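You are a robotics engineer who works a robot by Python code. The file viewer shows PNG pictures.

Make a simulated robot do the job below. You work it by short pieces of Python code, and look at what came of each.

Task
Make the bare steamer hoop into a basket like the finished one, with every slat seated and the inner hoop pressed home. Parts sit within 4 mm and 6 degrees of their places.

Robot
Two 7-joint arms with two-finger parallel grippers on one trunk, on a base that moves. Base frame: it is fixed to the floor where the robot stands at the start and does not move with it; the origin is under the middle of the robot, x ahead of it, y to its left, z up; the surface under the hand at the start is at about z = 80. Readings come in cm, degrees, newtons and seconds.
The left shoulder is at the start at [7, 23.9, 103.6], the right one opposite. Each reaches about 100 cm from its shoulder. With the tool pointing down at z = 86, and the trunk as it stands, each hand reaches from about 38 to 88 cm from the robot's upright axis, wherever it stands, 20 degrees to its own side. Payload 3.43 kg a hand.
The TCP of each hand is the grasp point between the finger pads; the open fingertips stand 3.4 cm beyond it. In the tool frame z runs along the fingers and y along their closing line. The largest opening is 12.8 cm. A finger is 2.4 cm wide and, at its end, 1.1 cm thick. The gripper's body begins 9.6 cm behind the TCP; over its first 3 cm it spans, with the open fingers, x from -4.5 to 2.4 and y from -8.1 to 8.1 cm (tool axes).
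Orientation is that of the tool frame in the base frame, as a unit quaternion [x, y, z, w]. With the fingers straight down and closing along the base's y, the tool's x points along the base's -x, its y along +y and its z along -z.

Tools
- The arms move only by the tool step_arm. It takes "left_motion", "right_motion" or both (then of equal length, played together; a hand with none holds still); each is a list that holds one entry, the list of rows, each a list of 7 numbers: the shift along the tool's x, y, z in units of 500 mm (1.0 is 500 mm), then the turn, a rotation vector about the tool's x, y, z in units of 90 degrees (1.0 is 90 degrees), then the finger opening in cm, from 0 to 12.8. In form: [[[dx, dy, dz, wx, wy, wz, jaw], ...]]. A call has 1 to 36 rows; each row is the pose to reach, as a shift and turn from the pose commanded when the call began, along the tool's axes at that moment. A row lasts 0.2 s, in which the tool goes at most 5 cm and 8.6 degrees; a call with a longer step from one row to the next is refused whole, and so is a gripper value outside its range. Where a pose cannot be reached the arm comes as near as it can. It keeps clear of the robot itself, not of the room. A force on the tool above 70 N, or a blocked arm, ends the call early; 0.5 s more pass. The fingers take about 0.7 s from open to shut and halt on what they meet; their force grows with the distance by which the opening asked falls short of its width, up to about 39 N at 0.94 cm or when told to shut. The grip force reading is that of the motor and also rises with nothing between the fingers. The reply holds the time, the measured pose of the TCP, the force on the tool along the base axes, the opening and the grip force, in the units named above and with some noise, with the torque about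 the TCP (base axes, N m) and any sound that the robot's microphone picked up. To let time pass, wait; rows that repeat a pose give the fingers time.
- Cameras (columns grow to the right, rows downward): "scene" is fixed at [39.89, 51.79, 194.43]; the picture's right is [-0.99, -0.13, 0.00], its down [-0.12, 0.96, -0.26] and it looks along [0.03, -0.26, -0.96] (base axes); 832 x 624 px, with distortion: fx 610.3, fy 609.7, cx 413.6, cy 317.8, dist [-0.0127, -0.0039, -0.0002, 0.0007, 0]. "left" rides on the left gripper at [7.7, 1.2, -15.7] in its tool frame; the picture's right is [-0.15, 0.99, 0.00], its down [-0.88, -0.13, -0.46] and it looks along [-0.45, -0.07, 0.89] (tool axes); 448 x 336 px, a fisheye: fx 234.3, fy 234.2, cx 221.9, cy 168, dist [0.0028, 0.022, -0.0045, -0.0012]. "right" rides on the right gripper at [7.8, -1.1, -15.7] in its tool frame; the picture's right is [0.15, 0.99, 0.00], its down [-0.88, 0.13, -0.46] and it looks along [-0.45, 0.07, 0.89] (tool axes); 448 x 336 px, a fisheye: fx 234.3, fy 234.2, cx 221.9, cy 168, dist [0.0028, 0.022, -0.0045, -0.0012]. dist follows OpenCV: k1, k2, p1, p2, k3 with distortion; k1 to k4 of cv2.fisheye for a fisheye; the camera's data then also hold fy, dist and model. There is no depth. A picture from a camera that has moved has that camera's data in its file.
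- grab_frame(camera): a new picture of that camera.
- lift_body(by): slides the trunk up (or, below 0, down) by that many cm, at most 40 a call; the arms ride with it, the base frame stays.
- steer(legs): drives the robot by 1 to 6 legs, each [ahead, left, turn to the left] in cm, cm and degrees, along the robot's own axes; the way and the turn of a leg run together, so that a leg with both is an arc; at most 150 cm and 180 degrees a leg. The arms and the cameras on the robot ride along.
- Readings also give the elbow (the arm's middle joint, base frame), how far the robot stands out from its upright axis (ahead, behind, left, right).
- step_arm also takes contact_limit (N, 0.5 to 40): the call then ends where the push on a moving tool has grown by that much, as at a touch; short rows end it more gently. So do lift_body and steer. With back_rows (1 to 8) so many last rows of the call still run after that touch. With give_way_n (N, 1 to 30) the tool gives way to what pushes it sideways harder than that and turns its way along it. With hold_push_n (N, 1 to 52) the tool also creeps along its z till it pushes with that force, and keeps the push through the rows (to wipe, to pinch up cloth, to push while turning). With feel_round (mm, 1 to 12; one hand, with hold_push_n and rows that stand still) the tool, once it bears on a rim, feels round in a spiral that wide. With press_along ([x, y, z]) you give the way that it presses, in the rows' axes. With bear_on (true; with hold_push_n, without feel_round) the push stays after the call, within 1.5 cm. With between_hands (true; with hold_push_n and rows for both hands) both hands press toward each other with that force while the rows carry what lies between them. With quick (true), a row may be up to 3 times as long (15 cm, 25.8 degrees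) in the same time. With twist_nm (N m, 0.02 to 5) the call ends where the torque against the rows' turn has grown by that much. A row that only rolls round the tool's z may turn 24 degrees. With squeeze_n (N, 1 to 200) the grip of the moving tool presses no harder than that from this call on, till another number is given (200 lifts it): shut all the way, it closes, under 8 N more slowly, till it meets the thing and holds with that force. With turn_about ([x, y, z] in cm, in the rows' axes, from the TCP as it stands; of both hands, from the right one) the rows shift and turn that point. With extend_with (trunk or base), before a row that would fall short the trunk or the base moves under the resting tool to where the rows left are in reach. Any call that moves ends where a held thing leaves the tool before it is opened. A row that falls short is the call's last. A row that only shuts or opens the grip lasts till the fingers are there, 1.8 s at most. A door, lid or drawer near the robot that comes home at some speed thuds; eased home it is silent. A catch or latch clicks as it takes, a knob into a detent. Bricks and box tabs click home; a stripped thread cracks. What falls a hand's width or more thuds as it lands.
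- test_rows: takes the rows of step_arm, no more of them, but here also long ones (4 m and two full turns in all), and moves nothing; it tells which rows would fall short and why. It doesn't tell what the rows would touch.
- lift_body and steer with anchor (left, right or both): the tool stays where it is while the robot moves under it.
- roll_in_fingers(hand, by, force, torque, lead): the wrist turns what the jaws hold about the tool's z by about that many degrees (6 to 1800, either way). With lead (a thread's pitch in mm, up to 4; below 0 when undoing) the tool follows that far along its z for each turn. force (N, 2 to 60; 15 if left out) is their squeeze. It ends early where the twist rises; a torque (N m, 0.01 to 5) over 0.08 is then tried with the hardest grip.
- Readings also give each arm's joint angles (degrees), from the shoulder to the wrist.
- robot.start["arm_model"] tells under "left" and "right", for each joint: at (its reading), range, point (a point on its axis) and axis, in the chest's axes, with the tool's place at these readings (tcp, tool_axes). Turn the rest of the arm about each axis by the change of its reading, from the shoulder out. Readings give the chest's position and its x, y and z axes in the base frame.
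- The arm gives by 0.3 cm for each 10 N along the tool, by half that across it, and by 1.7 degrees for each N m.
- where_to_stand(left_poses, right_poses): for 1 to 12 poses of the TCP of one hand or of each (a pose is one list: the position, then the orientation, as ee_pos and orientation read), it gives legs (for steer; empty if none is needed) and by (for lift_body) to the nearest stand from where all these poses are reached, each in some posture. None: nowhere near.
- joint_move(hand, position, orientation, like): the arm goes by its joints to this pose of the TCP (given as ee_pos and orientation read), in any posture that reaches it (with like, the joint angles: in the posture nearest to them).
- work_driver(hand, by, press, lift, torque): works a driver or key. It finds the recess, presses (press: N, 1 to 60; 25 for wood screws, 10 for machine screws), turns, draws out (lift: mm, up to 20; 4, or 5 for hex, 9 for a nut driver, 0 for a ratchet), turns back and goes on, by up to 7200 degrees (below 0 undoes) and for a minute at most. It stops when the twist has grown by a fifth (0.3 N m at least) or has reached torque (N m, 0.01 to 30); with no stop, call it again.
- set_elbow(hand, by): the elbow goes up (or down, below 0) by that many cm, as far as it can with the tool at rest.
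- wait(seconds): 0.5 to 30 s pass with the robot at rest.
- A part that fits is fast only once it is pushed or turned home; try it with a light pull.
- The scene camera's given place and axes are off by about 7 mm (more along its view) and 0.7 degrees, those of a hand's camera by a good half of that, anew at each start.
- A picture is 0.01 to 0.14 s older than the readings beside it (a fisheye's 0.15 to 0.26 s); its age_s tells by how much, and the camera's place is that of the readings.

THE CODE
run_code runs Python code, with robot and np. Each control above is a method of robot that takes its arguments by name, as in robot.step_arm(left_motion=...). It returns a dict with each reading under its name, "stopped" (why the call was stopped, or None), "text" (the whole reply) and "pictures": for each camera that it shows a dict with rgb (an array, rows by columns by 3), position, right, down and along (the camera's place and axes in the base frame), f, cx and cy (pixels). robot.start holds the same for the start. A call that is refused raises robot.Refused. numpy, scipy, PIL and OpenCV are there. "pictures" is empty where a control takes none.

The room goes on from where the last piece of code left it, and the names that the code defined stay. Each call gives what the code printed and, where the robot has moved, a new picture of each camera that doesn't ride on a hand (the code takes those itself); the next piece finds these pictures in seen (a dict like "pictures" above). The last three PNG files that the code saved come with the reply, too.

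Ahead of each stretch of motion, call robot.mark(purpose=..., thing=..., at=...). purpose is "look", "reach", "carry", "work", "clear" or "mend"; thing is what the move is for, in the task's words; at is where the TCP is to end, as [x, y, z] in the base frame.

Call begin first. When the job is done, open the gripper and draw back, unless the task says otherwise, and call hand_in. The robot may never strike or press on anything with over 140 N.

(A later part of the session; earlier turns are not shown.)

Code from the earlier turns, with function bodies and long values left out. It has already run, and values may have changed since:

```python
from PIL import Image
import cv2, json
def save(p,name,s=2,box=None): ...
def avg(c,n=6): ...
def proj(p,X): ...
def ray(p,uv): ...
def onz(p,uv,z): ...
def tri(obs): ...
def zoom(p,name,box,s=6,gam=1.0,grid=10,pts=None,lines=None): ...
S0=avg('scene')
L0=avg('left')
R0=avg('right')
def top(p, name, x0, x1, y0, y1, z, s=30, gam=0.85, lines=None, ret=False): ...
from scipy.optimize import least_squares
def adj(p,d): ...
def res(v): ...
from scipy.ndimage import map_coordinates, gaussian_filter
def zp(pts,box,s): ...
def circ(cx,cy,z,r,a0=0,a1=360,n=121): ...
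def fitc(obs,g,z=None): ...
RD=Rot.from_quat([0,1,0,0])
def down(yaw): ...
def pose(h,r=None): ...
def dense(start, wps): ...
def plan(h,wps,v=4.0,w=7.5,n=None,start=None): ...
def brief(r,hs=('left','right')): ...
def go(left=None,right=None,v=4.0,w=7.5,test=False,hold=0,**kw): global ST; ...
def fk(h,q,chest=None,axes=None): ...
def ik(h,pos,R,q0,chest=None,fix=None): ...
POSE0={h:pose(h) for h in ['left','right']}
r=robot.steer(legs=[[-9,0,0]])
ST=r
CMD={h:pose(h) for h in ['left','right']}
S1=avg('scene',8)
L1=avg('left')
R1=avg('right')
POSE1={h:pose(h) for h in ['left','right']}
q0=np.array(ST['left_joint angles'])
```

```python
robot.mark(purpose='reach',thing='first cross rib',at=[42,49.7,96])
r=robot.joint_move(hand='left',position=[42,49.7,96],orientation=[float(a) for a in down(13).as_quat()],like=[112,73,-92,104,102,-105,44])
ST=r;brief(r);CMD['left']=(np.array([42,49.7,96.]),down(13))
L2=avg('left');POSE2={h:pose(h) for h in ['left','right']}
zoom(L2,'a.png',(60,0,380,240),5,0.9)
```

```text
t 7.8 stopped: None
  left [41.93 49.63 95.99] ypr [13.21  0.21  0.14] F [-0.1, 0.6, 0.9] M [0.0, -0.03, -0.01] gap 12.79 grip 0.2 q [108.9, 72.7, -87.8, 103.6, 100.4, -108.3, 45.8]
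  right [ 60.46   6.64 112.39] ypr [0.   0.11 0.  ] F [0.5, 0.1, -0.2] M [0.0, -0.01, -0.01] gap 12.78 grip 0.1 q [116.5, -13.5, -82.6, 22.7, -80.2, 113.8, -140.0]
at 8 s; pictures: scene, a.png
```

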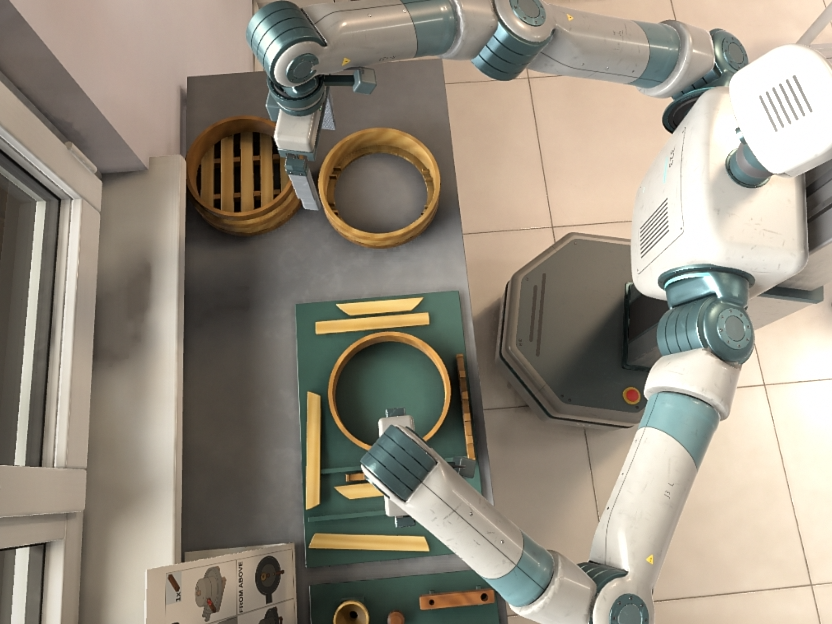

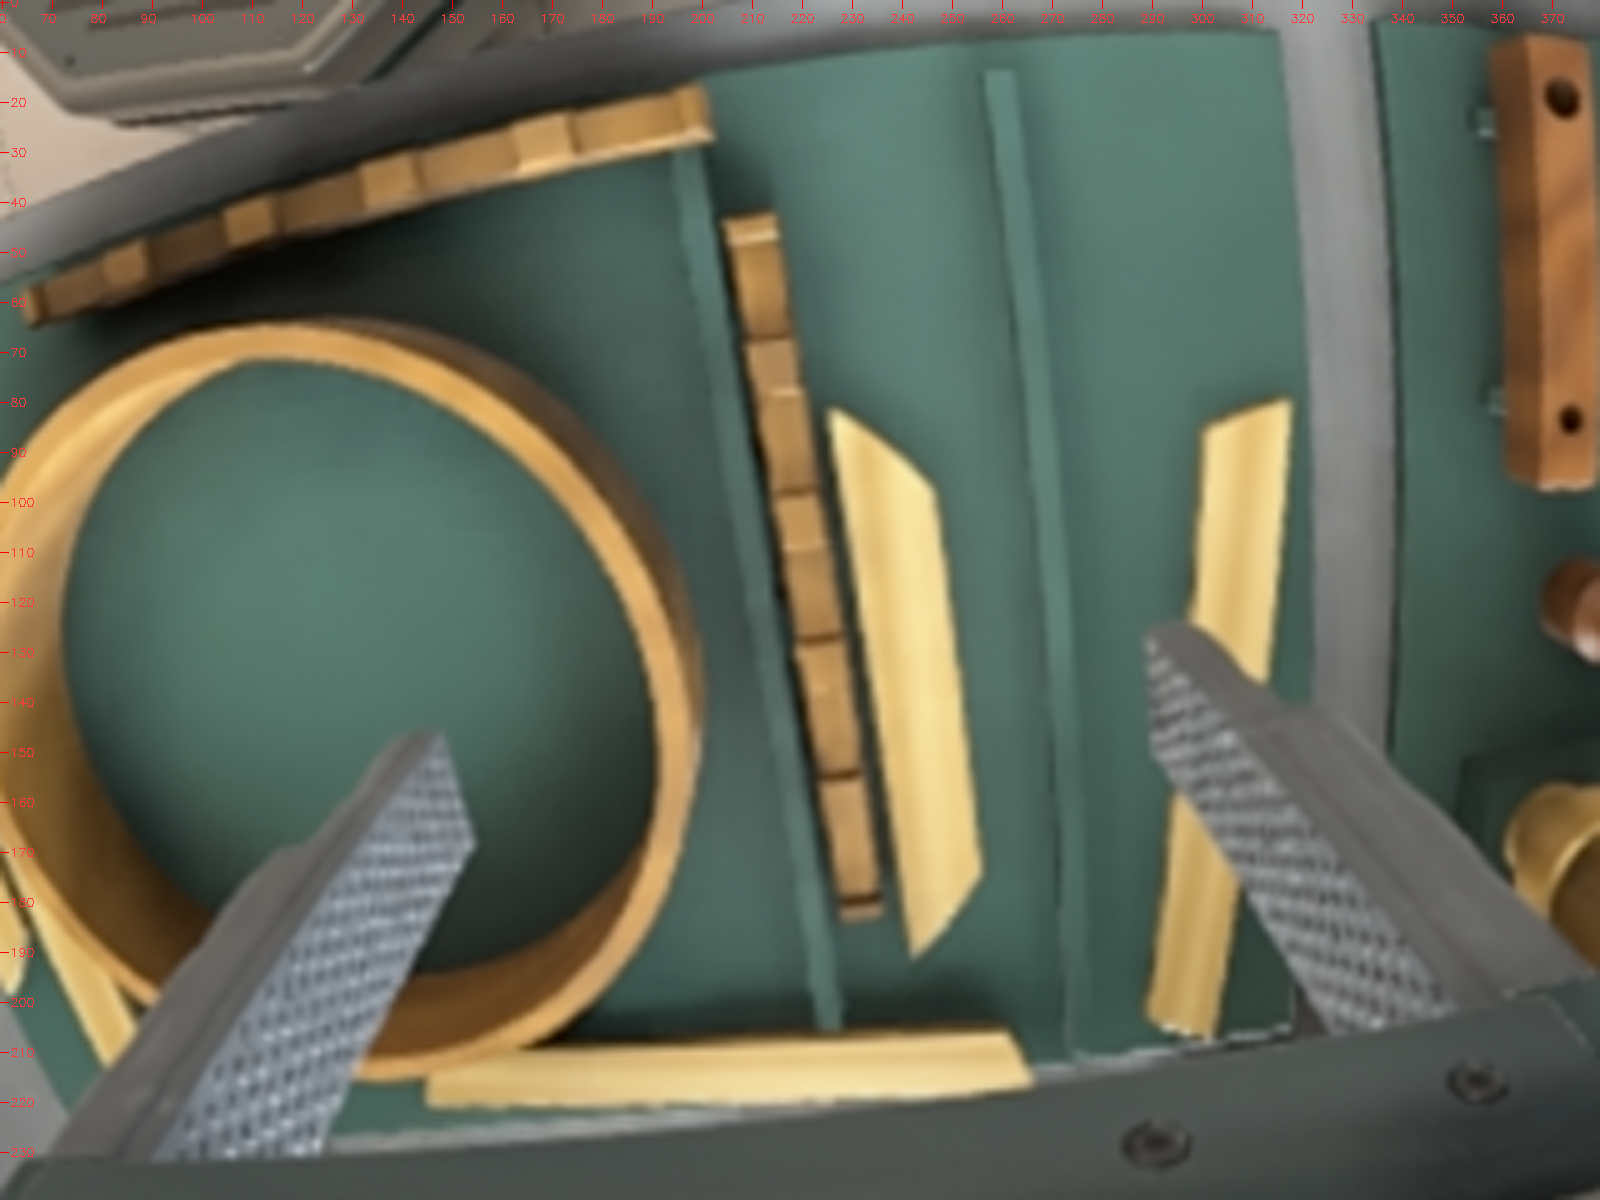

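```python
HE={'left':(np.array([7.73,1.17,-15.59]),np.array([[-0.1472,0.9891,0],[-0.8807,-0.131,-0.4552],[-0.4501,-0.067,0.8904]]).T),
    'right':(np.array([7.84,-1.15,-15.73]),np.array([[0.1443,0.9895,0],[-0.8811,0.1285,-0.4551],[-0.4504,0.0657,0.8904]]).T)}
for h,ps in [('left',[(L0,POSE0),(L1,POSE1),(L2,POSE2)]),('right',[(R0,POSE0),(R1,POSE1)])]:
    for p,po in ps:
        t,R=po[h];print(h,R.inv().apply(p['position']-t).round(2),R.inv().apply(p['along']).round(4),R.inv().apply(p['right']).round(4))
for i in range(4):
    p=robot.grab_frame(camera='left')['pictures']['left'];print(p['position'],p['along'])
```

```text
left [  7.73   1.17 -15.59] [-0.4501 -0.067   0.8904] [-0.1472  0.9891  0.    ]
left [  7.78   1.13 -15.69] [-0.4496 -0.0654  0.8908] [-0.1465  0.9892 -0.0014]
left [  7.75   1.24 -15.62] [-0.451  -0.0686  0.89  ] [-0.1481  0.989   0.0012]
right [  7.84  -1.15 -15.73] [-0.4504  0.0657  0.8904] [0.1443 0.9895 0.    ]
right [  7.73  -0.99 -15.86] [-0.4516  0.0637  0.8899] [0.1451 0.9894 0.0028]
[ 34.17  49.04 111.64] [ 0.451   0.0377 -0.8918]
[ 34.17  49.04 111.64] [ 0.451   0.0377 -0.8918]
[ 34.17  49.04 111.64] [ 0.451   0.0377 -0.8918]
[ 34.17  49.04 111.64] [ 0.451   0.0377 -0.8918]
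at 8 s; pictures: none, as the robot has not moved
```

```python
def orth(M):
    U,_,Vt=np.linalg.svd(M); return U@Vt
HE={'left':(np.array([7.74,1.17,-15.66]),orth(HE['left'][1])),'right':(np.array([7.79,-1.1,-15.74]),orth(HE['right'][1]))}
def tag(p,cam,gap=None):
    p['cam']=cam;p['gap']=gap
    if cam!='scene':
        M=orth(np.stack([p['right'],p['down'],p['along']],1))@HE[cam][1].T
        p['tR']=M;p['tt']=p['position']-M@HE[cam][0]
    return p
PIC={'S0':tag(S0,'scene'),'S1':tag(S1,'scene'),'L0':tag(L0,'left',12.79),'L1':tag(L1,'left',12.79),'L2':tag(L2,'left',12.79),'R0':tag(R0,'right',12.78),'R1':tag(R1,'right',12.78)}
V={'scene':np.zeros(6),'left':np.zeros(6),'right':np.zeros(6)}
PR={'scene':(np.zeros(6),np.array([.5,.5,.9,.5,.5,.5])),'left':(np.zeros(6),np.array([.3,.3,.4,.3,.3,.3])),'right':(np.zeros(6),np.array([.3,.3,.4,.3,.3,.3]))}
def setv(k,v,s): V[k]=np.array(v,float);PR[k]=(np.array(v,float),np.array(s,float)*np.ones(len(v)))
for n in PIC:
    if PIC[n]['cam']!='scene': setv('n'+n,np.zeros(6),[.06,.06,.06,.1,.1,.1])
def rv(d): return cv2.Rodrigues(np.radians(np.asarray(d,float)))[0]
def toolp(n,V=V):
    p=PIC[n];e=V.get('n'+n,np.zeros(6)); return p['tt']+e[:3],rv(e[3:])@p['tR']
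def cam(n,V=V):
    p=PIC[n];c=p['cam']
    if c=='scene': return adj(p,V['scene'])
    t,M=toolp(n,V);q=dict(p)
    q['position']=t+M@(HE[c][0]+V[c][:3]); q['right'],q['down'],q['along']=(M@rv(V[c][3:])@HE[c][1]).T
    return q
def mask(n):
    p=PIC[n];m=np.ones(p['rgb'].shape[:2],np.uint8);m[:3]=0;m[-3:]=0;m[:,:3]=0;m[:,-3:]=0
    if p['cam']!='scene':
        t,M=toolp(n);c=cam(n);g=p['gap']/2
        for sg in [1,-1]:
            X=[[x,sg*y,z] for x in(-1.5,1.5) for y,z in[(g-.3,3.6),(g+1.5,3.6),(g-.3,-9),(g+2.6,-9),(g+2.2,-2)]]
            cv2.fillConvexPoly(m,cv2.convexHull(proj(c,t+np.array(X)@M.T).round().astype(np.int32)),0)
        poly=np.array([(0,336),(20,290),(55,228),(130,227),(250,214),(380,190),(410,225),(448,300),(448,336)])
        if p['cam']=='right': poly=poly*[-1,1]+[430,0]
        cv2.fillPoly(m,[poly.astype(np.int32)],0)
        yy,xx=np.mgrid[:336,:448];m[np.hypot(xx-222,yy-168)>255]=0
    for poly in p.get('occ',[]): cv2.fillPoly(m,[np.array(poly,np.int32)],0)
    return m
def seg(a,b,n,m=.12): 
    t=np.linspace(m,1-m,n)[:,None]; a=np.array(a,float);b=np.array(b,float); d=(b-a)/np.linalg.norm(b-a)
    return a+(b-a)*t,np.tile([d[1],-d[0],0],(n,1))   # outward normal for ccw polygons
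def oR(v): return rv([0,0,v[3]])@rv([0,v[4],0])@rv([v[5],0,0])
def slat_poly(kind,V=V):
    a,b=V[kind];w=V['sw'][0]/2
    return np.array([[-a,-w,0],[a,-w,0],[b,w,0],[-b,w,0]])
KIND={'A':'kS','D':'kS','B':'kB','C':'kM','E':'kM'}
def local_edges(o,V):
    if o in KIND:
        Q=slat_poly(KIND[o],V); s=[seg(Q[0],Q[1],14,.08),seg(Q[1],Q[2],4,.25),seg(Q[2],Q[3],14,.06),seg(Q[3],Q[0],4,.25)]
    elif o in('P','Q'):
        a,w=V['kR'][:2];w=w/2
        s=[seg([-a,-w,-.3],[a,-w,-.3],16,.05),seg([a,-w,0],[a,w,0],3,.3),seg([a,w,-.3],[-a,w,-.3],16,.05),seg([-a,w,0],[-a,-w,0],3,.3)]
    elif o=='M':
        a,b=V['kMat'];Q=[[-a,-b,0],[a,-b,0],[a,b,0],[-a,b,0]];s=[seg(Q[i],Q[(i+1)%4],16,.03) for i in range(4)]
    return np.concatenate([x[0] for x in s]),np.concatenate([x[1] for x in s])
TT=np.radians(np.arange(0,360,7.5));UU=np.stack([np.cos(TT),np.sin(TT),0*TT],1)
def curve(key,n,V):
    # key: object name, optional ':part'; names with '@' are held (pose in the tool frame of picture n or of the named picture)
    name,_,part=key.partition(':');v=V[name];o=name[0]
    if o in 'HIF':
        k=V['kH'] if o=='H' else V['kI']
        r,z,sg={'to':(k[0],0,1),'ti':(k[1],0,-1),'bo':(k[0],-k[2],1),'bi':(k[1],-k[2],-1),'li':(k[-2],-k[2],-1),'lt':(k[-2],-k[2]+k[-1],-1),'lo':(k[1],-k[2]+k[-1],1)}[part]
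        X=UU*r+[0,0,z];N=UU*sg
    else: X,N=local_edges(o,V)
    R=oR(v);X=X@R.T+v[:3];N=N@R.T
    if '@' in name:
        t,M=toolp(PIC[n].get('holder',n),V);M=M@RD.as_matrix();X=X@M.T+t;N=N@M.T
    return X,N
def detect(n,key,rng=2.5):
    p=PIC[n];c=cam(n);X,N=curve(key,n,V);uv=proj(c,X)
    T=np.cross([0,0,1.],N);tg=proj(c,X+T*.01)-uv;nn=np.stack([tg[:,1],-tg[:,0]],1);nn/=np.linalg.norm(nn,axis=1,keepdims=True)
    nn*=np.sign(np.sum(nn*(proj(c,X+N*.01)-uv),1))[:,None]
    m=mask(n);H,W=m.shape;iu=uv.round().astype(int);ok=(iu[:,0]>=0)&(iu[:,0]<W)&(iu[:,1]>=0)&(iu[:,1]<H)
    ok[ok]=m[iu[ok,1],iu[ok,0]]>0
    d=c['position']-X;face=np.sum(d*N,1)/np.abs(d[:,2])   # >0: side wall is visible
    part=key.partition(':')[2];o=key[0];wt=np.ones(len(X))
    if part in('to','ti','lt'): ok&=face<0.0
    elif part in('bo','bi','li'): ok&=face>0.03; wt*=.5
    elif o in 'PQ': ok&=face<.03
    elif o in KIND: wt=np.where(face>.15,.3,1.)
    if part in('li','bi','lt','lo'):
        v=V[key.partition(':')[0]];k=V['kH'] if o=='H' else V['kI']
        if '@' not in key:
            Y=X+d*((v[2]-X[:,2])/d[:,2])[:,None];ok&=np.linalg.norm(Y[:,:2]-v[:2],axis=1)<k[1]-.5
    for hn in p.get('hoops',['I']):
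        if hn==key.partition(':')[0]: continue
        v=V[hn];k=V['kH'] if hn[0]=='H' else V['kI']
        for zz in np.linspace(v[2]-k[2],v[2],10):
            Y=X+d*((zz-X[:,2])/d[:,2])[:,None];rr=np.linalg.norm(Y[:,:2]-v[:2],axis=1);ok&=~((rr<k[0]+.3)&(rr>k[1]-.3)&(zz>X[:,2]))
    a=p['rgb'];img=(a[...,1]-a[...,0]) if o=='M' else (a[...,0]-a[...,2] if (o in 'HF' or '@' in key) else a[...,0])
    if p.get('chan')=='r': img=a[...,0]
    s=np.arange(-rng-.75,rng+.76,.25);q=uv[:,None]+nn[:,None]*s[None,:,None]
    pr=map_coordinates(np.asarray(img,float),[q[...,1],q[...,0]],order=3,mode='nearest');g=pr[:,:-6]-pr[:,6:];sc=s[3:-3]
    j=g.argmax(1);ok&=(j>0)&(j<len(sc)-1)&(g.max(1)>(4 if o=='M' else 9));j=np.clip(j,1,len(sc)-2);i=np.arange(len(j))
    off=sc[j]+.25*np.clip(.5*(g[i,j-1]-g[i,j+1])/(g[i,j-1]-2*g[i,j]+g[i,j+1]-1e-9),-1,1)
    return ok,uv+nn*off[:,None],nn,wt
PTS=[]  # (picture, function V-> 3D point, uv, sigma)
def fit(obs,free,its=(4,2.5,1.5),pts=None,show=True,extra=None):
    pts=[x for x in PTS if x[0] in obs] if pts is None else pts
    for rng in its:
        D=[(n,k)+detect(n,k,rng) for n,ks in obs.items() for k in ks]
        D=[d for d in D if d[2].any()]
        ix=np.cumsum([0]+[len(V[k]) for k in free])
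        def un(x):
            W=dict(V)
            for i,k in enumerate(free):W[k]=x[ix[i]:ix[i+1]]
            return W
        def f(x):
            W=un(x);cs={n:cam(n,W) for n in obs};o=[]
            for n,k,ok,uv,nn,wt in D:
                e=(np.sum((proj(cs[n],curve(k,n,W)[0][ok])-uv[ok])*nn[ok],1)*wt[ok])/.3
                o.append(np.sign(e)*np.sqrt(np.log1p(e*e))*.7)
            for n,fn,uv,sg in pts:o.append((proj(cs[n],fn(W))-uv)/sg)
            if extra:o.append(np.array(extra(W)))
            for k in free:o.append((W[k]-PR[k][0])/PR[k][1])
            return np.concatenate(o)
        s=least_squares(f,np.concatenate([V[k] for k in free]),method='lm',max_nfev=int(ix[-1]+1)*8)
        V.update(un(s.x))
    sd=np.sqrt(np.diag(np.linalg.pinv(s.jac.T@s.jac)))
    if show:
        print('rms',np.sqrt(np.mean(s.fun**2)).round(2),len(s.fun))
        for i,k in enumerate(free):print(k,V[k].round(2),'+-',sd[ix[i]:ix[i+1]].round(2))
def tip(n,x,sg): return lambda W:(lambda t,M:t+M@np.array([x*W['fing'][0],sg*(PIC[n]['gap']/2+W['fing'][1]),3.4]))(*toolp(n,W))
setv('fing',[1.2,0],[.03,.02])
for n,qs in [('L0',[(351,246),(392,381),(1196,116),(1203,272)]),('R0',[(336,114),(330,262),(1205,240),(1168,378)])]:
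    for (x,sg),q,s in zip([(1,-1),(-1,-1),(1,1),(-1,1)],zp(qs,(90,105),6),[.4,.4,1,.7]):PTS.append((n,tip(n,x,sg),q,s))
for (x,sg),q in zip([(1,-1),(-1,-1),(1,1),(-1,1)],zp([(442,730),(476,843),(1146,625),(1152,750)],(60,0),5)):PTS.append(('L2',tip('L2',x,sg),q,.5))
setv('sw',[2.4],.2);setv('kS',[8.6,6],1);setv('kM',[10.6,9.7],1);setv('kB',[10.95,10.95],.5);setv('kR',[10,1.2],.5);setv('kMat',[16,24.1],1)
fl=[2,2,1,5,.01,.01]
setv('A',[50.45,19.15,80.5,12.8,0,0],fl);setv('B',[51.5,22.65,80.5,13,0,0],fl);setv('C',[58.55,47.6,81.1,99.7,-3,0],[2,2,1,5,2,.01])
setv('D',[45.2,53.0,80.5,13,0,0],fl);setv('E',[46.1,62.5,80.5,184.6,0,0],fl)
setv('P',[42.1,49.7,81.8,13,0,0],fl);setv('Q',[32,36.45,82.2,102.6,-2.5,0],[2,2,1,5,2,.01]);setv('M',[46.1,40.8,80,12.8,0,0],fl)
cz=[2,2,1,.01,.01,.01]
setv('I',[46.17,35.92,84.6,0,0,0],cz);setv('kI',[11.15,10.25,4.6],.5);setv('H',[53.9,-5.05,85.5,0,0,0],cz);setv('kH',[12,11.2,5.8,9.6,.7],.5);setv('F',[81.15,-4.13,87.05,0,0,0],cz)
II=['I:to','I:ti','I:bo','I:bi'];HH=['H:to','H:bo','H:li']
OBS={'S1':list('ABCDEPQM')+II+HH+['F:to'],'L0':list('ACDEPQM')+II,'L1':list('CDEPQM')+II,'L2':list('CDEPQM')+II,'R0':list('ABCM')+II+HH,'R1':list('ABCM')+II+HH}
import time;t0=time.time()
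def ties(W): return [(W[k][2]-W['D'][2])/.01 for k in 'ABE']+[(W['I'][2]-W['kI'][2]-W['M'][2])/.02,(W['kB'][0]-W['kB'][1])/.01]
fit(OBS,list(V),extra=ties);print(time.time()-t0)
def outline(key,n=None):
    name=key;v=V[name];o=name[0]
    if o in KIND: Q=slat_poly(KIND[o]);Ls=[Q[[0,1,2,3,0]]]
    elif o in 'PQ': a,w=V['kR'][:2];w/=2;Ls=[np.array([[-a,-w,0],[a,-w,0],[a,w,0],[-a,w,0],[-a,-w,0]])]
    elif o=='M': a,w=V['kMat'];Ls=[np.array([[-a,-w,0],[a,-w,0],[a,w,0],[-a,w,0],[-a,-w,0]])]
    elif o=='H': k=V['kH'];Ls=[circ(0,0,0,k[0]),circ(0,0,0,k[1]),circ(0,0,-k[2],k[3]),circ(0,0,-k[2]+k[4],k[1])]
    else: k=V['kI'];Ls=[circ(0,0,0,k[0]),circ(0,0,0,k[1]),circ(0,0,-k[2],k[1])]
    Ls=[L@oR(v).T+v[:3] for L in Ls]
    if '@' in name:
        t,M=toolp(PIC[n].get('holder',n));Ls=[L@(M@RD.as_matrix()).T+t for L in Ls]
    return Ls
def show(n,keys,name,box,s,gam=.85,more=[]): zoom(cam(n),name,box,s,gam,lines=[L for k in keys for L in outline(k,n)]+list(more))
show('L2','ABCDEPQMI','a.png',(60,0,380,240),5);show('R1','ABCMIHF','b.png',(90,0,448,200),5);show('S1','ABCDEPQMIHF','c.png',(180,105,500,575),3)
```

```text
rms 0.35 1836
scene [ 0.21  0.32 -0.81 -0.15  0.23  0.39] +- [0.3  0.23 0.14 0.12 0.16 0.08]
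left [-0.08  0.27 -0.24  0.08 -0.07  0.15] +- [0.05 0.04 0.08 0.09 0.11 0.09]
right [-0.41  0.38  0.26 -0.04  0.22 -0.41] +- [0.06 0.05 0.09 0.1  0.13 0.1 ]
nL0 [-0.01  0.01 -0.01 -0.02  0.01  0.05] +- [0.05 0.04 0.04 0.07 0.08 0.07]
nL1 [-0.04 -0.02  0.04 -0.04 -0.01  0.01] +- [0.05 0.05 0.05 0.08 0.08 0.07]
nL2 [ 0.09  0.02 -0.04  0.02 -0.   -0.  ] +- [0.04 0.04 0.04 0.08 0.08 0.07]
nR0 [ 0.04 -0.   -0.02 -0.04 -0.04 -0.01] +- [0.05 0.05 0.05 0.08 0.08 0.07]
nR1 [-0.08 -0.02  0.03  0.03  0.08  0.03] +- [0.05 0.05 0.05 0.08 0.08 0.07]
fing [1.18 0.  ] +- [0.01 0.02]
sw [2.45] +- [0.01]
kS [8.71 6.04] +- [0.07 0.06]
kM [10.61  9.66] +- [0.05 0.05]
kB [10.88 10.88] +- [0.03 0.03]
kR [9.89 1.2 ] +- [0.03 0.02]
kMat [15.94 23.99] +- [0.03 0.03]
A [50.57 19.8  80.94 12.58 -0.    0.  ] +- [0.08 0.05 0.1  0.24 0.01 0.01]
B [51.58 23.25 80.94 12.92 -0.    0.  ] +- [0.06 0.04 0.1  0.18 0.01 0.01]
C [58.48 47.97 81.51 99.95 -2.92 -0.  ] +- [0.06 0.05 0.11 0.17 0.33 0.01]
D [45.26 53.17 80.94 13.9  -0.   -0.  ] +- [0.07 0.04 0.1  0.15 0.01 0.01]
E [ 46.1   62.41  80.94 186.31  -0.     0.  ] +- [0.07 0.05 0.1  0.12 0.01 0.01]
P [42.19 49.96 82.04 13.43 -0.    0.  ] +- [0.06 0.04 0.12 0.12 0.01 0.01]
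Q [ 32.2   36.9   82.87 102.55  -2.71  -0.  ] +- [0.06 0.09 0.15 0.16 0.74 0.01]
M [46.18 41.15 80.33 12.88  0.    0.  ] +- [0.06 0.04 0.1  0.08 0.01 0.01]
I [46.24 36.25 85.05  0.   -0.   -0.  ] +- [0.05 0.04 0.1  0.01 0.01 0.01]
kI [10.94 10.19  4.7 ] +- [0.02 0.02 0.05]
H [54.2  -4.33 85.42  0.   -0.   -0.  ] +- [0.08 0.07 0.15 0.01 0.01 0.01]
kH [11.95 11.2   5.43  9.53  0.7 ] +- [0.03 0.5  0.13 0.04 0.5 ]
F [81.06 -3.11 87.52  0.    0.   -0.  ] +- [0.28 0.33 0.55 0.01 0.01 0.01]
50.718505859375
at 8 s; pictures: a.png, b.png, c.png
```

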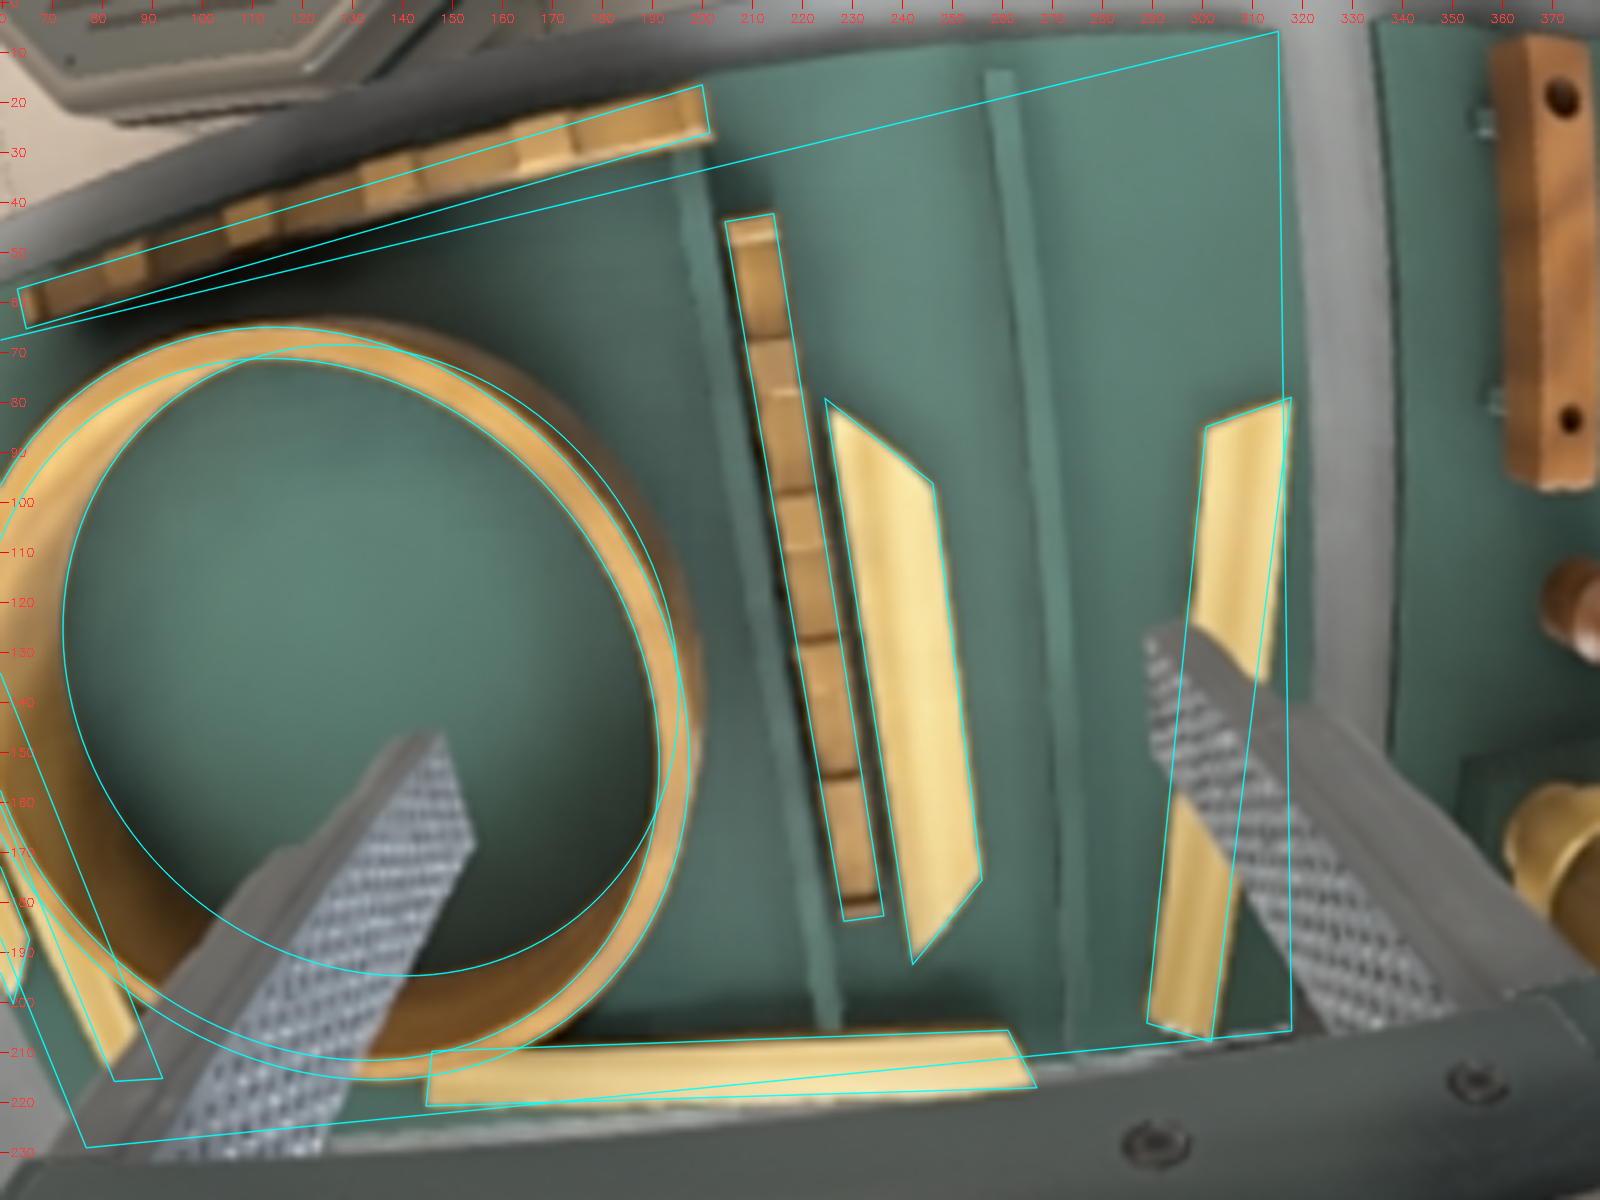

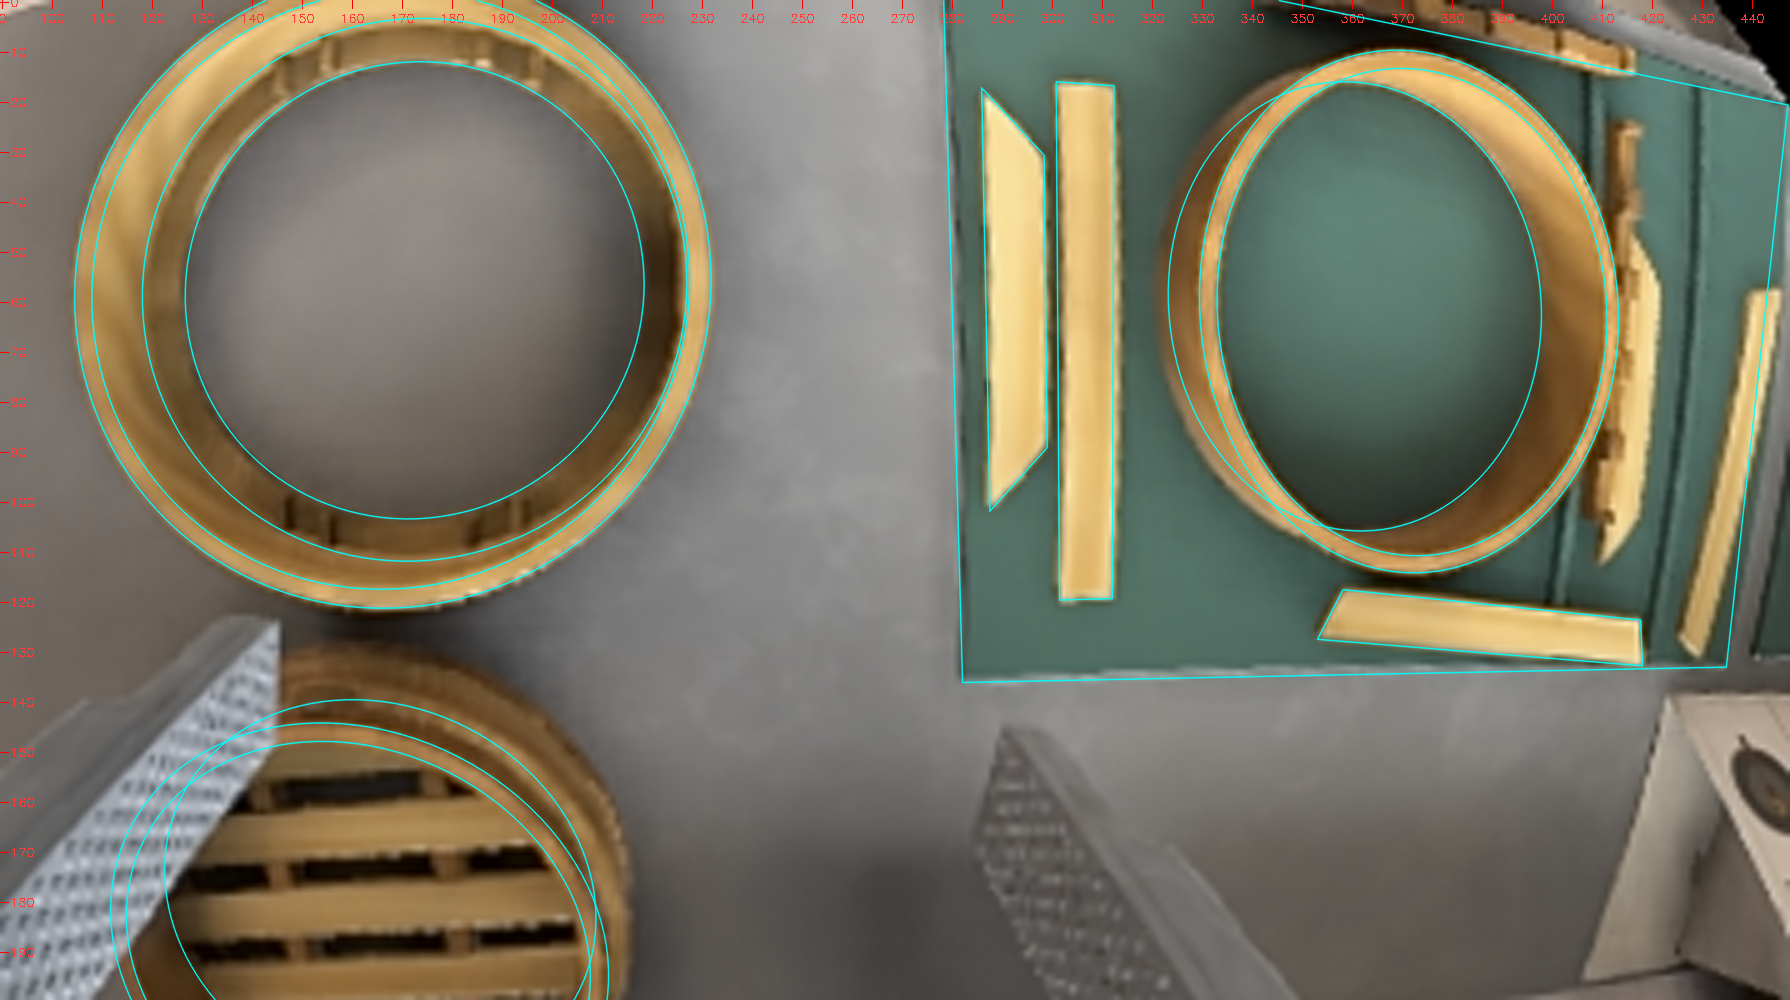

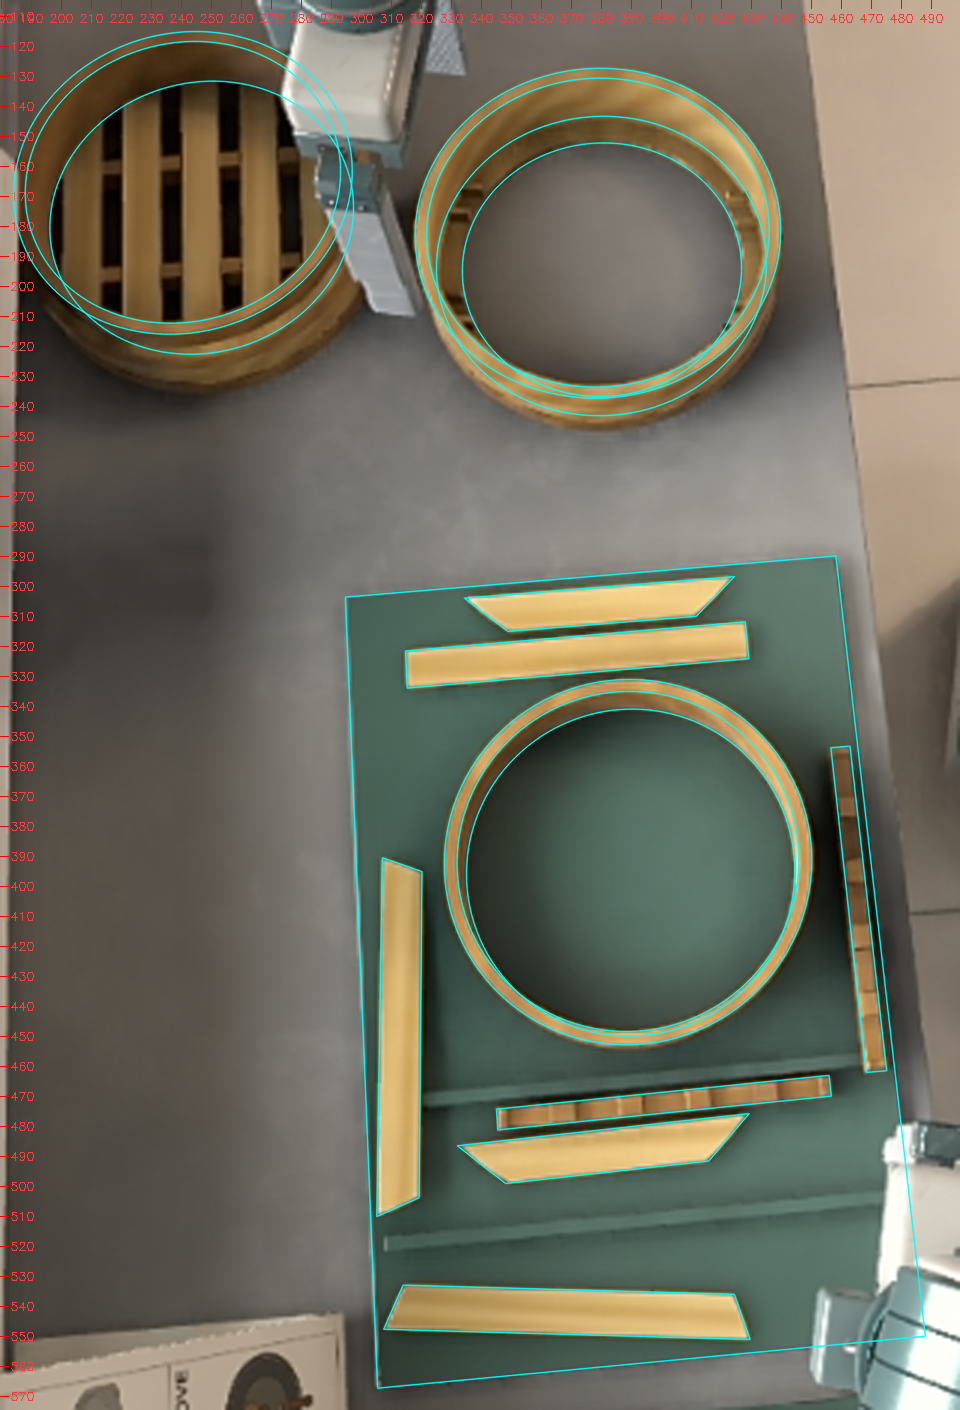

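```python
t,M=toolp('L0');c=cam('L0')
for d in ray(c,zp([(300,255),(190,380),(155,388),(0,545)],(90,105),6)):
    o=M.T@(c['position']-t);d=M.T@d;print((o+d*(1.2-o[0])/d[0]).round(2))
def loc(k,x,y=0,z=0): return V[k][:3]+oR(V[k])@np.array([x,y,z],float)
g=loc('P',-1.9);print(g)
robot.mark(purpose='reach',thing='first cross rib',at=[g[0],g[1],84.7])
go(left=[([g[0],g[1],90.5],down(13.4),2.2),([g[0],g[1],88.8],down(13.4),2.2)],right=[([58,-5,105],down(0),12.8)],v=3.2)
def snap(n,c,k=6):
    p=tag(avg(c,k),c,None if c=='scene' else ST[c+'_finger_gap']);PIC[n]=p
    if c!='scene':
        t,R=pose(c);p['meas']=(t,R);p['cmd']=CMD[c];setv('n'+n,np.zeros(6),[.06,.06,.06,.1,.1,.1])
    return p
snap('L3','left');snap('R3','right')
print(PIC['L3']['tt'],PIC['R3']['tt'])
show('L3','DEPQI','a.png',(100,0,340,240),5);show('R3','H','b.png',(130,0,310,150),8)
```

```text
[ 1.2  -7.2   3.27]
[ 1.2  -7.37 -0.87]
[ 1.2  -7.87 -0.95]
[ 1.2  -8.34 -4.55]
[40.33780813 49.52009142 82.03886259]
t 10.2 stopped: None
  left [40.45 49.46 88.9 ] ypr [1.355e+01 1.100e-01 1.000e-02] F [-0.9, 0.5, -0.4] M [-0.02, 0.01, 0.02] gap 2.22 grip 0.0 q [102.3, 77.0, -90.0, 110.0, 96.6, -100.2, 47.1]
  right [ 57.55  -5.31 105.11] ypr [-0.11 -0.11  0.  ] F [-0.7, -0.6, 0.6] M [0.02, -0.01, 0.0] gap 12.78 grip 0.1 q [114.6, 14.0, -92.5, 69.3, -69.0, 101.4, -123.1]
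   left joints allow a turn about the tool's z of [210.0, -120.0]
   right joints allow a turn about the tool's z of [320.0, -50.0]
[40.33917393 49.56522367 88.93562773] [ 57.64734622  -5.13552796 105.10815271]
at 10 s; pictures: scene, a.png, b.png
```

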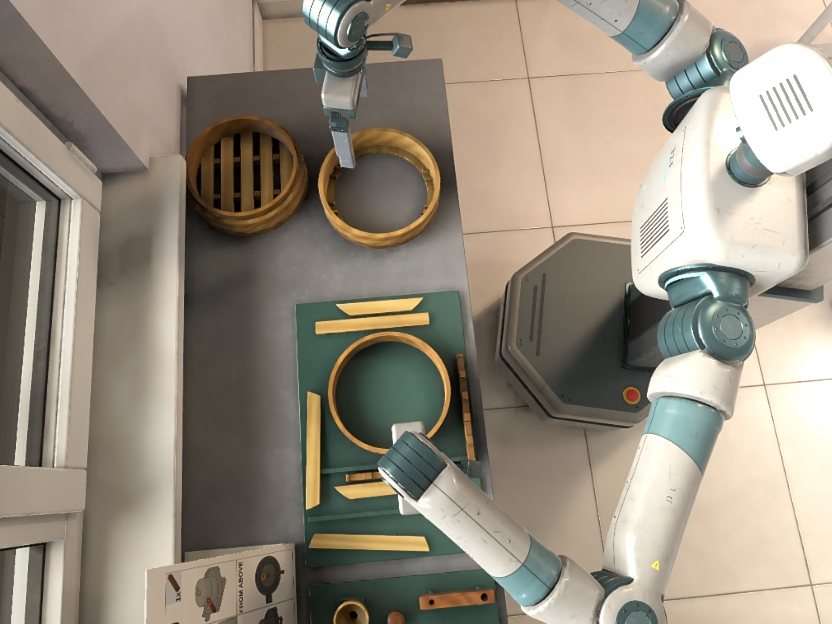

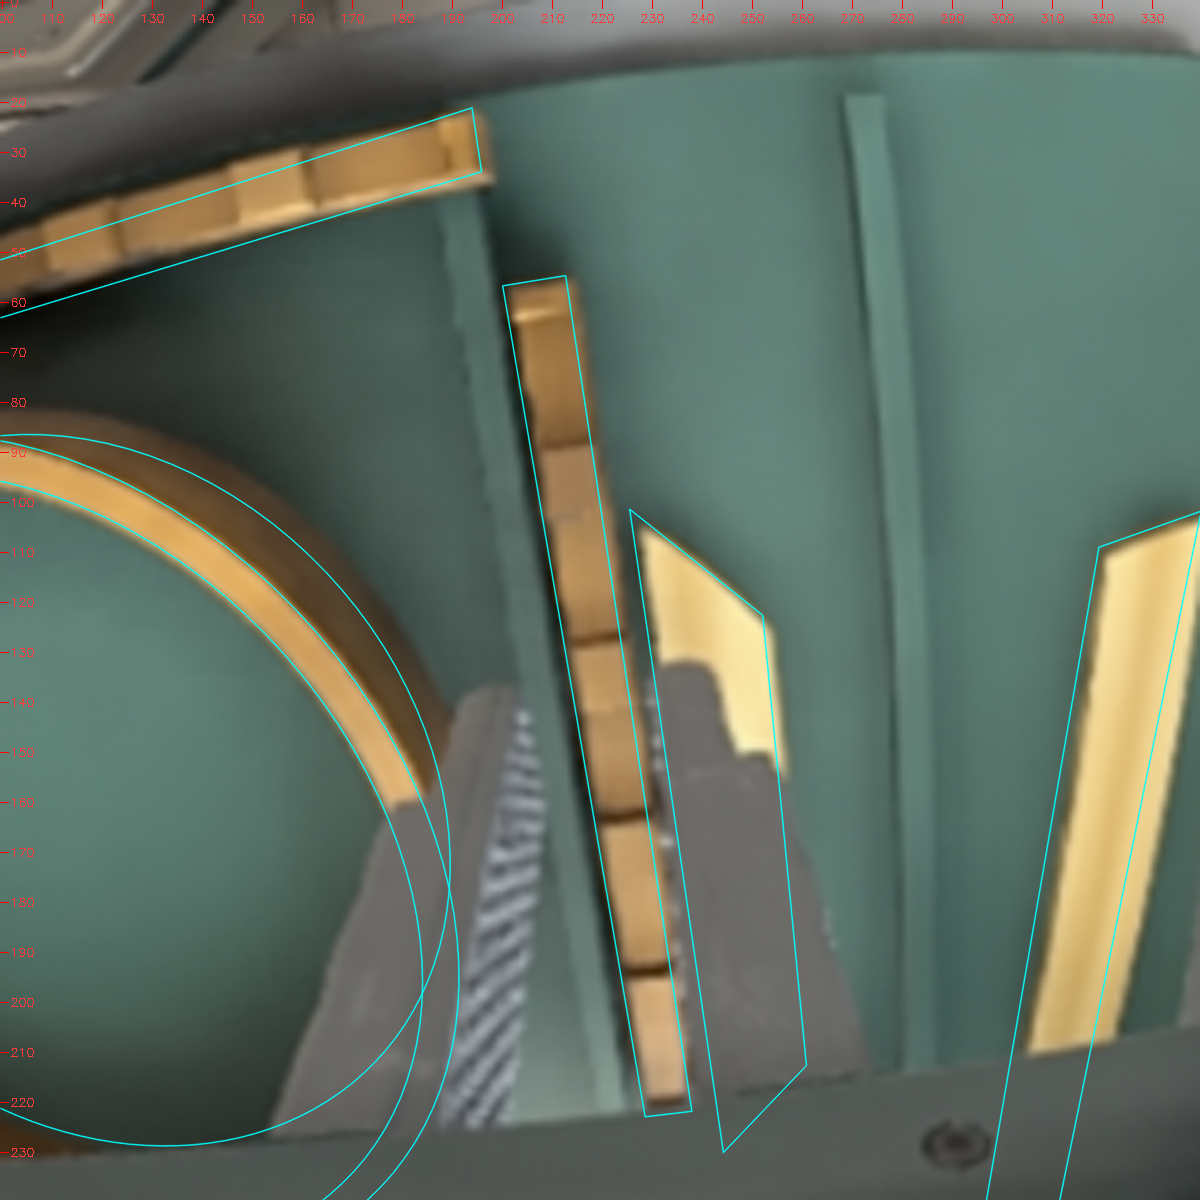

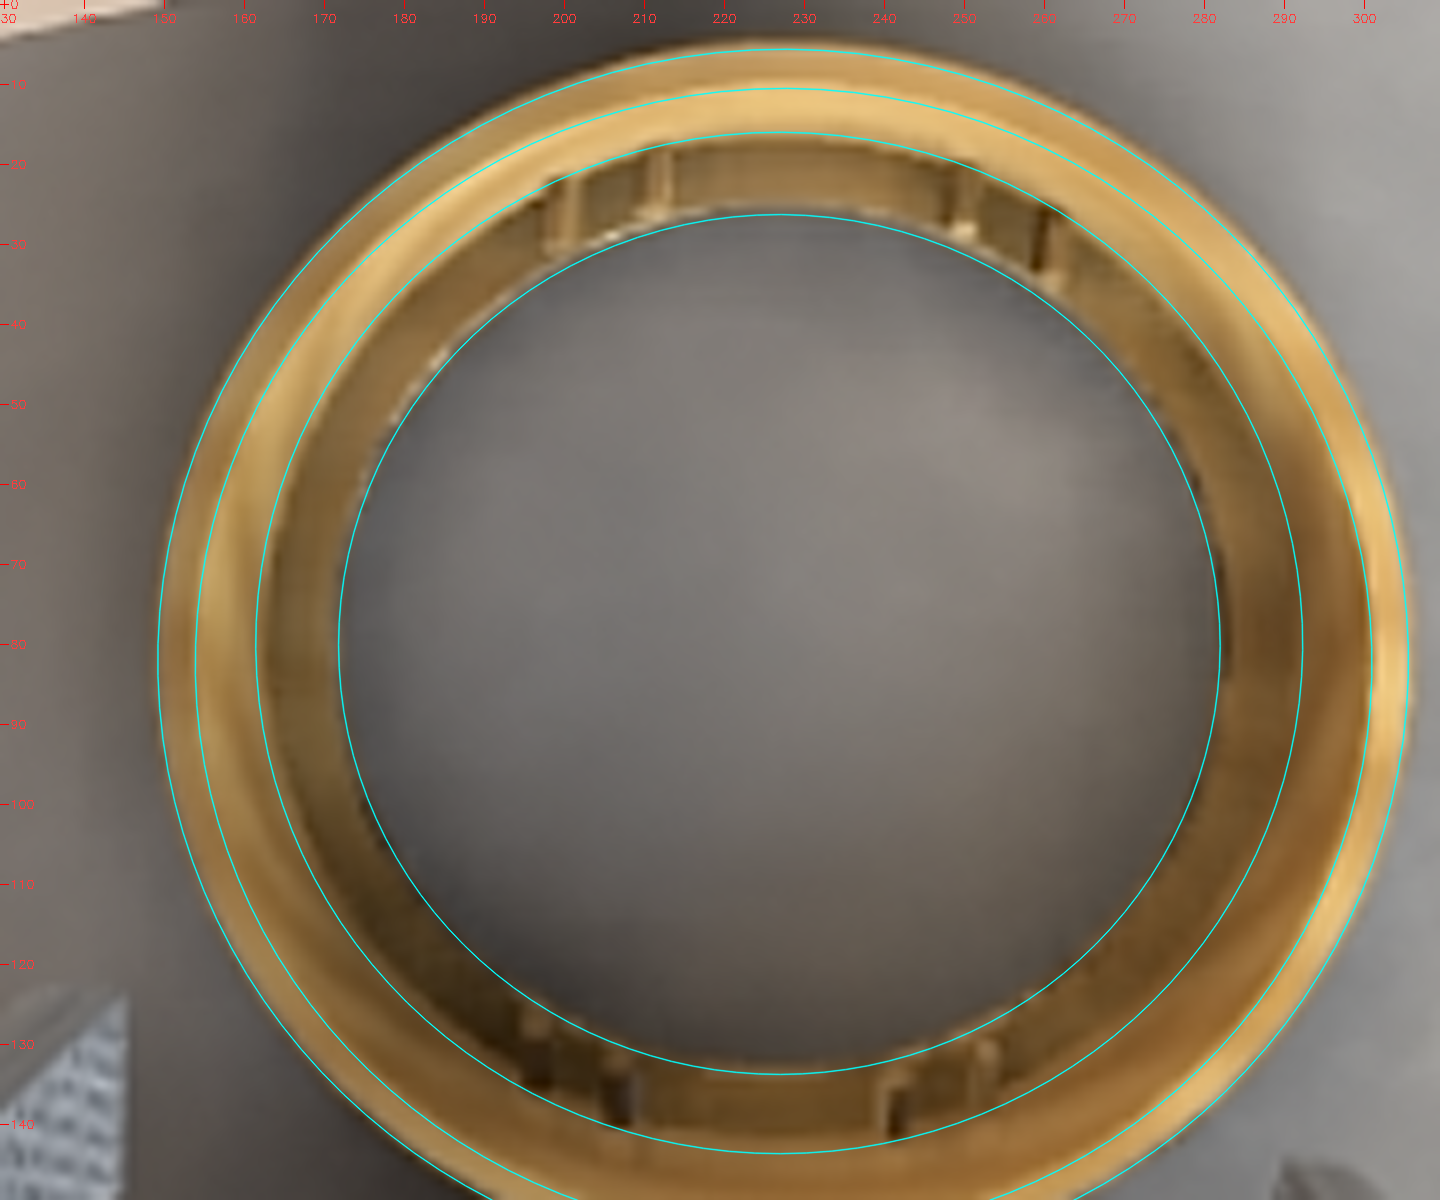

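```python
np.set_printoptions(suppress=True)
def blend(n,po):
    p=PIC[n];p['tt']=(p['tt']+po[0])/2;p['tR']=orth(p['tR']+po[1].as_matrix())
for n,po in [('L0',POSE0['left']),('L1',POSE1['left']),('L2',POSE2['left']),('R0',POSE0['right']),('R1',POSE1['right']),('L3',PIC['L3']['meas']),('R3',PIC['R3']['meas'])]: blend(n,po)
def snap(n,c,k=6):
    p=tag(avg(c,k),c,None if c=='scene' else ST[c+'_finger_gap']);PIC[n]=p
    if c!='scene':
        p['meas']=pose(c);p['cmd']=CMD[c];blend(n,p['meas']);setv('n'+n,np.zeros(6),[.06,.06,.06,.1,.1,.1])
    return p
snap('S3','scene')
for (x,sg),q in zip([(1,-1),(-1,-1),(1,1)],zp([(524,686),(547,812),(647,665)],(100,0),5)):PTS.append(('L3',tip('L3',x,sg),q,.6))
OBS['L3']=list('DEPQM')+II;OBS['R3']=list('ABCM')+II+HH
fit(OBS,list(V),its=(3,1.5),extra=ties)
a=top(cam('R3'),'',41,67.5,-17.5,9,81.0,45,.7,ret=True);Image.fromarray(a).save('a.png')
a=top(cam('S3'),'',41,67.5,-17.5,9,81.0,45,.7,ret=True);Image.fromarray(a).save('b.png')
a=top(cam('S3'),'',68,94.5,-16.5,10,82.7,45,.7,ret=True);Image.fromarray(a).save('c.png')
print(toolp('L3')[0],CMD['left'][0],toolp('R3')[0])
```

```text
rms 0.36 2264
scene [ 0.2   0.43 -0.83 -0.2   0.21  0.26] +- [0.3  0.2  0.13 0.1  0.15 0.07]
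left [-0.06  0.29 -0.21  0.09 -0.13  0.24] +- [0.04 0.03 0.07 0.07 0.09 0.08]
right [-0.4   0.44  0.22  0.05  0.21 -0.32] +- [0.05 0.04 0.08 0.08 0.11 0.08]
nL0 [ 0.02  0.02 -0.01 -0.03 -0.01  0.05] +- [0.04 0.04 0.04 0.07 0.08 0.06]
nL1 [-0.04  0.    0.05 -0.02 -0.02  0.02] +- [0.05 0.05 0.05 0.08 0.08 0.07]
nL2 [ 0.12  0.04 -0.   -0.   -0.02 -0.03] +- [0.04 0.03 0.04 0.07 0.08 0.06]
nR0 [ 0.   -0.03  0.   -0.03  0.03 -0.01] +- [0.05 0.04 0.04 0.07 0.08 0.06]
nR1 [-0.08 -0.01  0.1   0.04  0.09  0.03] +- [0.04 0.04 0.04 0.07 0.08 0.06]
fing [ 1.19 -0.  ] +- [0.01 0.02]
sw [2.44] +- [0.01]
kS [8.71 6.03] +- [0.06 0.05]
kM [10.61  9.65] +- [0.05 0.05]
kB [10.88 10.88] +- [0.02 0.02]
kR [9.88 1.2 ] +- [0.03 0.02]
kMat [15.93 23.97] +- [0.02 0.03]
A [50.54 19.8  81.02 12.47 -0.    0.  ] +- [0.07 0.04 0.09 0.21 0.01 0.01]
B [51.56 23.25 81.02 12.8  -0.    0.  ] +- [0.05 0.04 0.09 0.16 0.01 0.01]
C [58.49 47.94 81.57 99.81 -2.87 -0.  ] +- [0.05 0.05 0.1  0.15 0.31 0.01]
D [45.3  53.17 81.02 13.77 -0.   -0.  ] +- [0.06 0.04 0.09 0.13 0.01 0.01]
E [ 46.15  62.4   81.02 186.2   -0.    -0.  ] +- [0.06 0.04 0.09 0.11 0.01 0.01]
P [42.22 49.97 82.1  13.31 -0.    0.  ] +- [0.05 0.04 0.11 0.11 0.01 0.01]
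Q [ 32.21  36.92  82.88 102.44  -2.66  -0.  ] +- [0.05 0.08 0.14 0.15 0.66 0.01]
M [46.19 41.14 80.39 12.78  0.    0.  ] +- [0.05 0.03 0.09 0.07 0.01 0.01]
I [46.24 36.25 85.11 -0.   -0.   -0.  ] +- [0.05 0.03 0.09 0.01 0.01 0.01]
kI [10.93 10.18  4.7 ] +- [0.02 0.01 0.04]
H [54.12 -4.37 85.36  0.   -0.   -0.  ] +- [0.06 0.05 0.11 0.01 0.01 0.01]
kH [11.98 11.2   5.4   9.55  0.7 ] +- [0.02 0.5  0.12 0.03 0.5 ]
F [80.96 -3.16 87.62  0.    0.   -0.  ] +- [0.28 0.33 0.55 0.01 0.01 0.01]
nL3 [-0.07 -0.07 -0.07  0.02  0.04 -0.03] +- [0.04 0.03 0.04 0.07 0.08 0.06]
nR3 [ 0.05  0.05 -0.07 -0.03 -0.08 -0.01] +- [0.05 0.04 0.04 0.07 0.08 0.06]
[40.32209626 49.43952327 88.8441093 ] [40.33780813 49.52009142 88.8       ] [ 57.64925862  -5.16867734 105.03507754]
at 10 s; pictures: a.png, b.png, c.png
```

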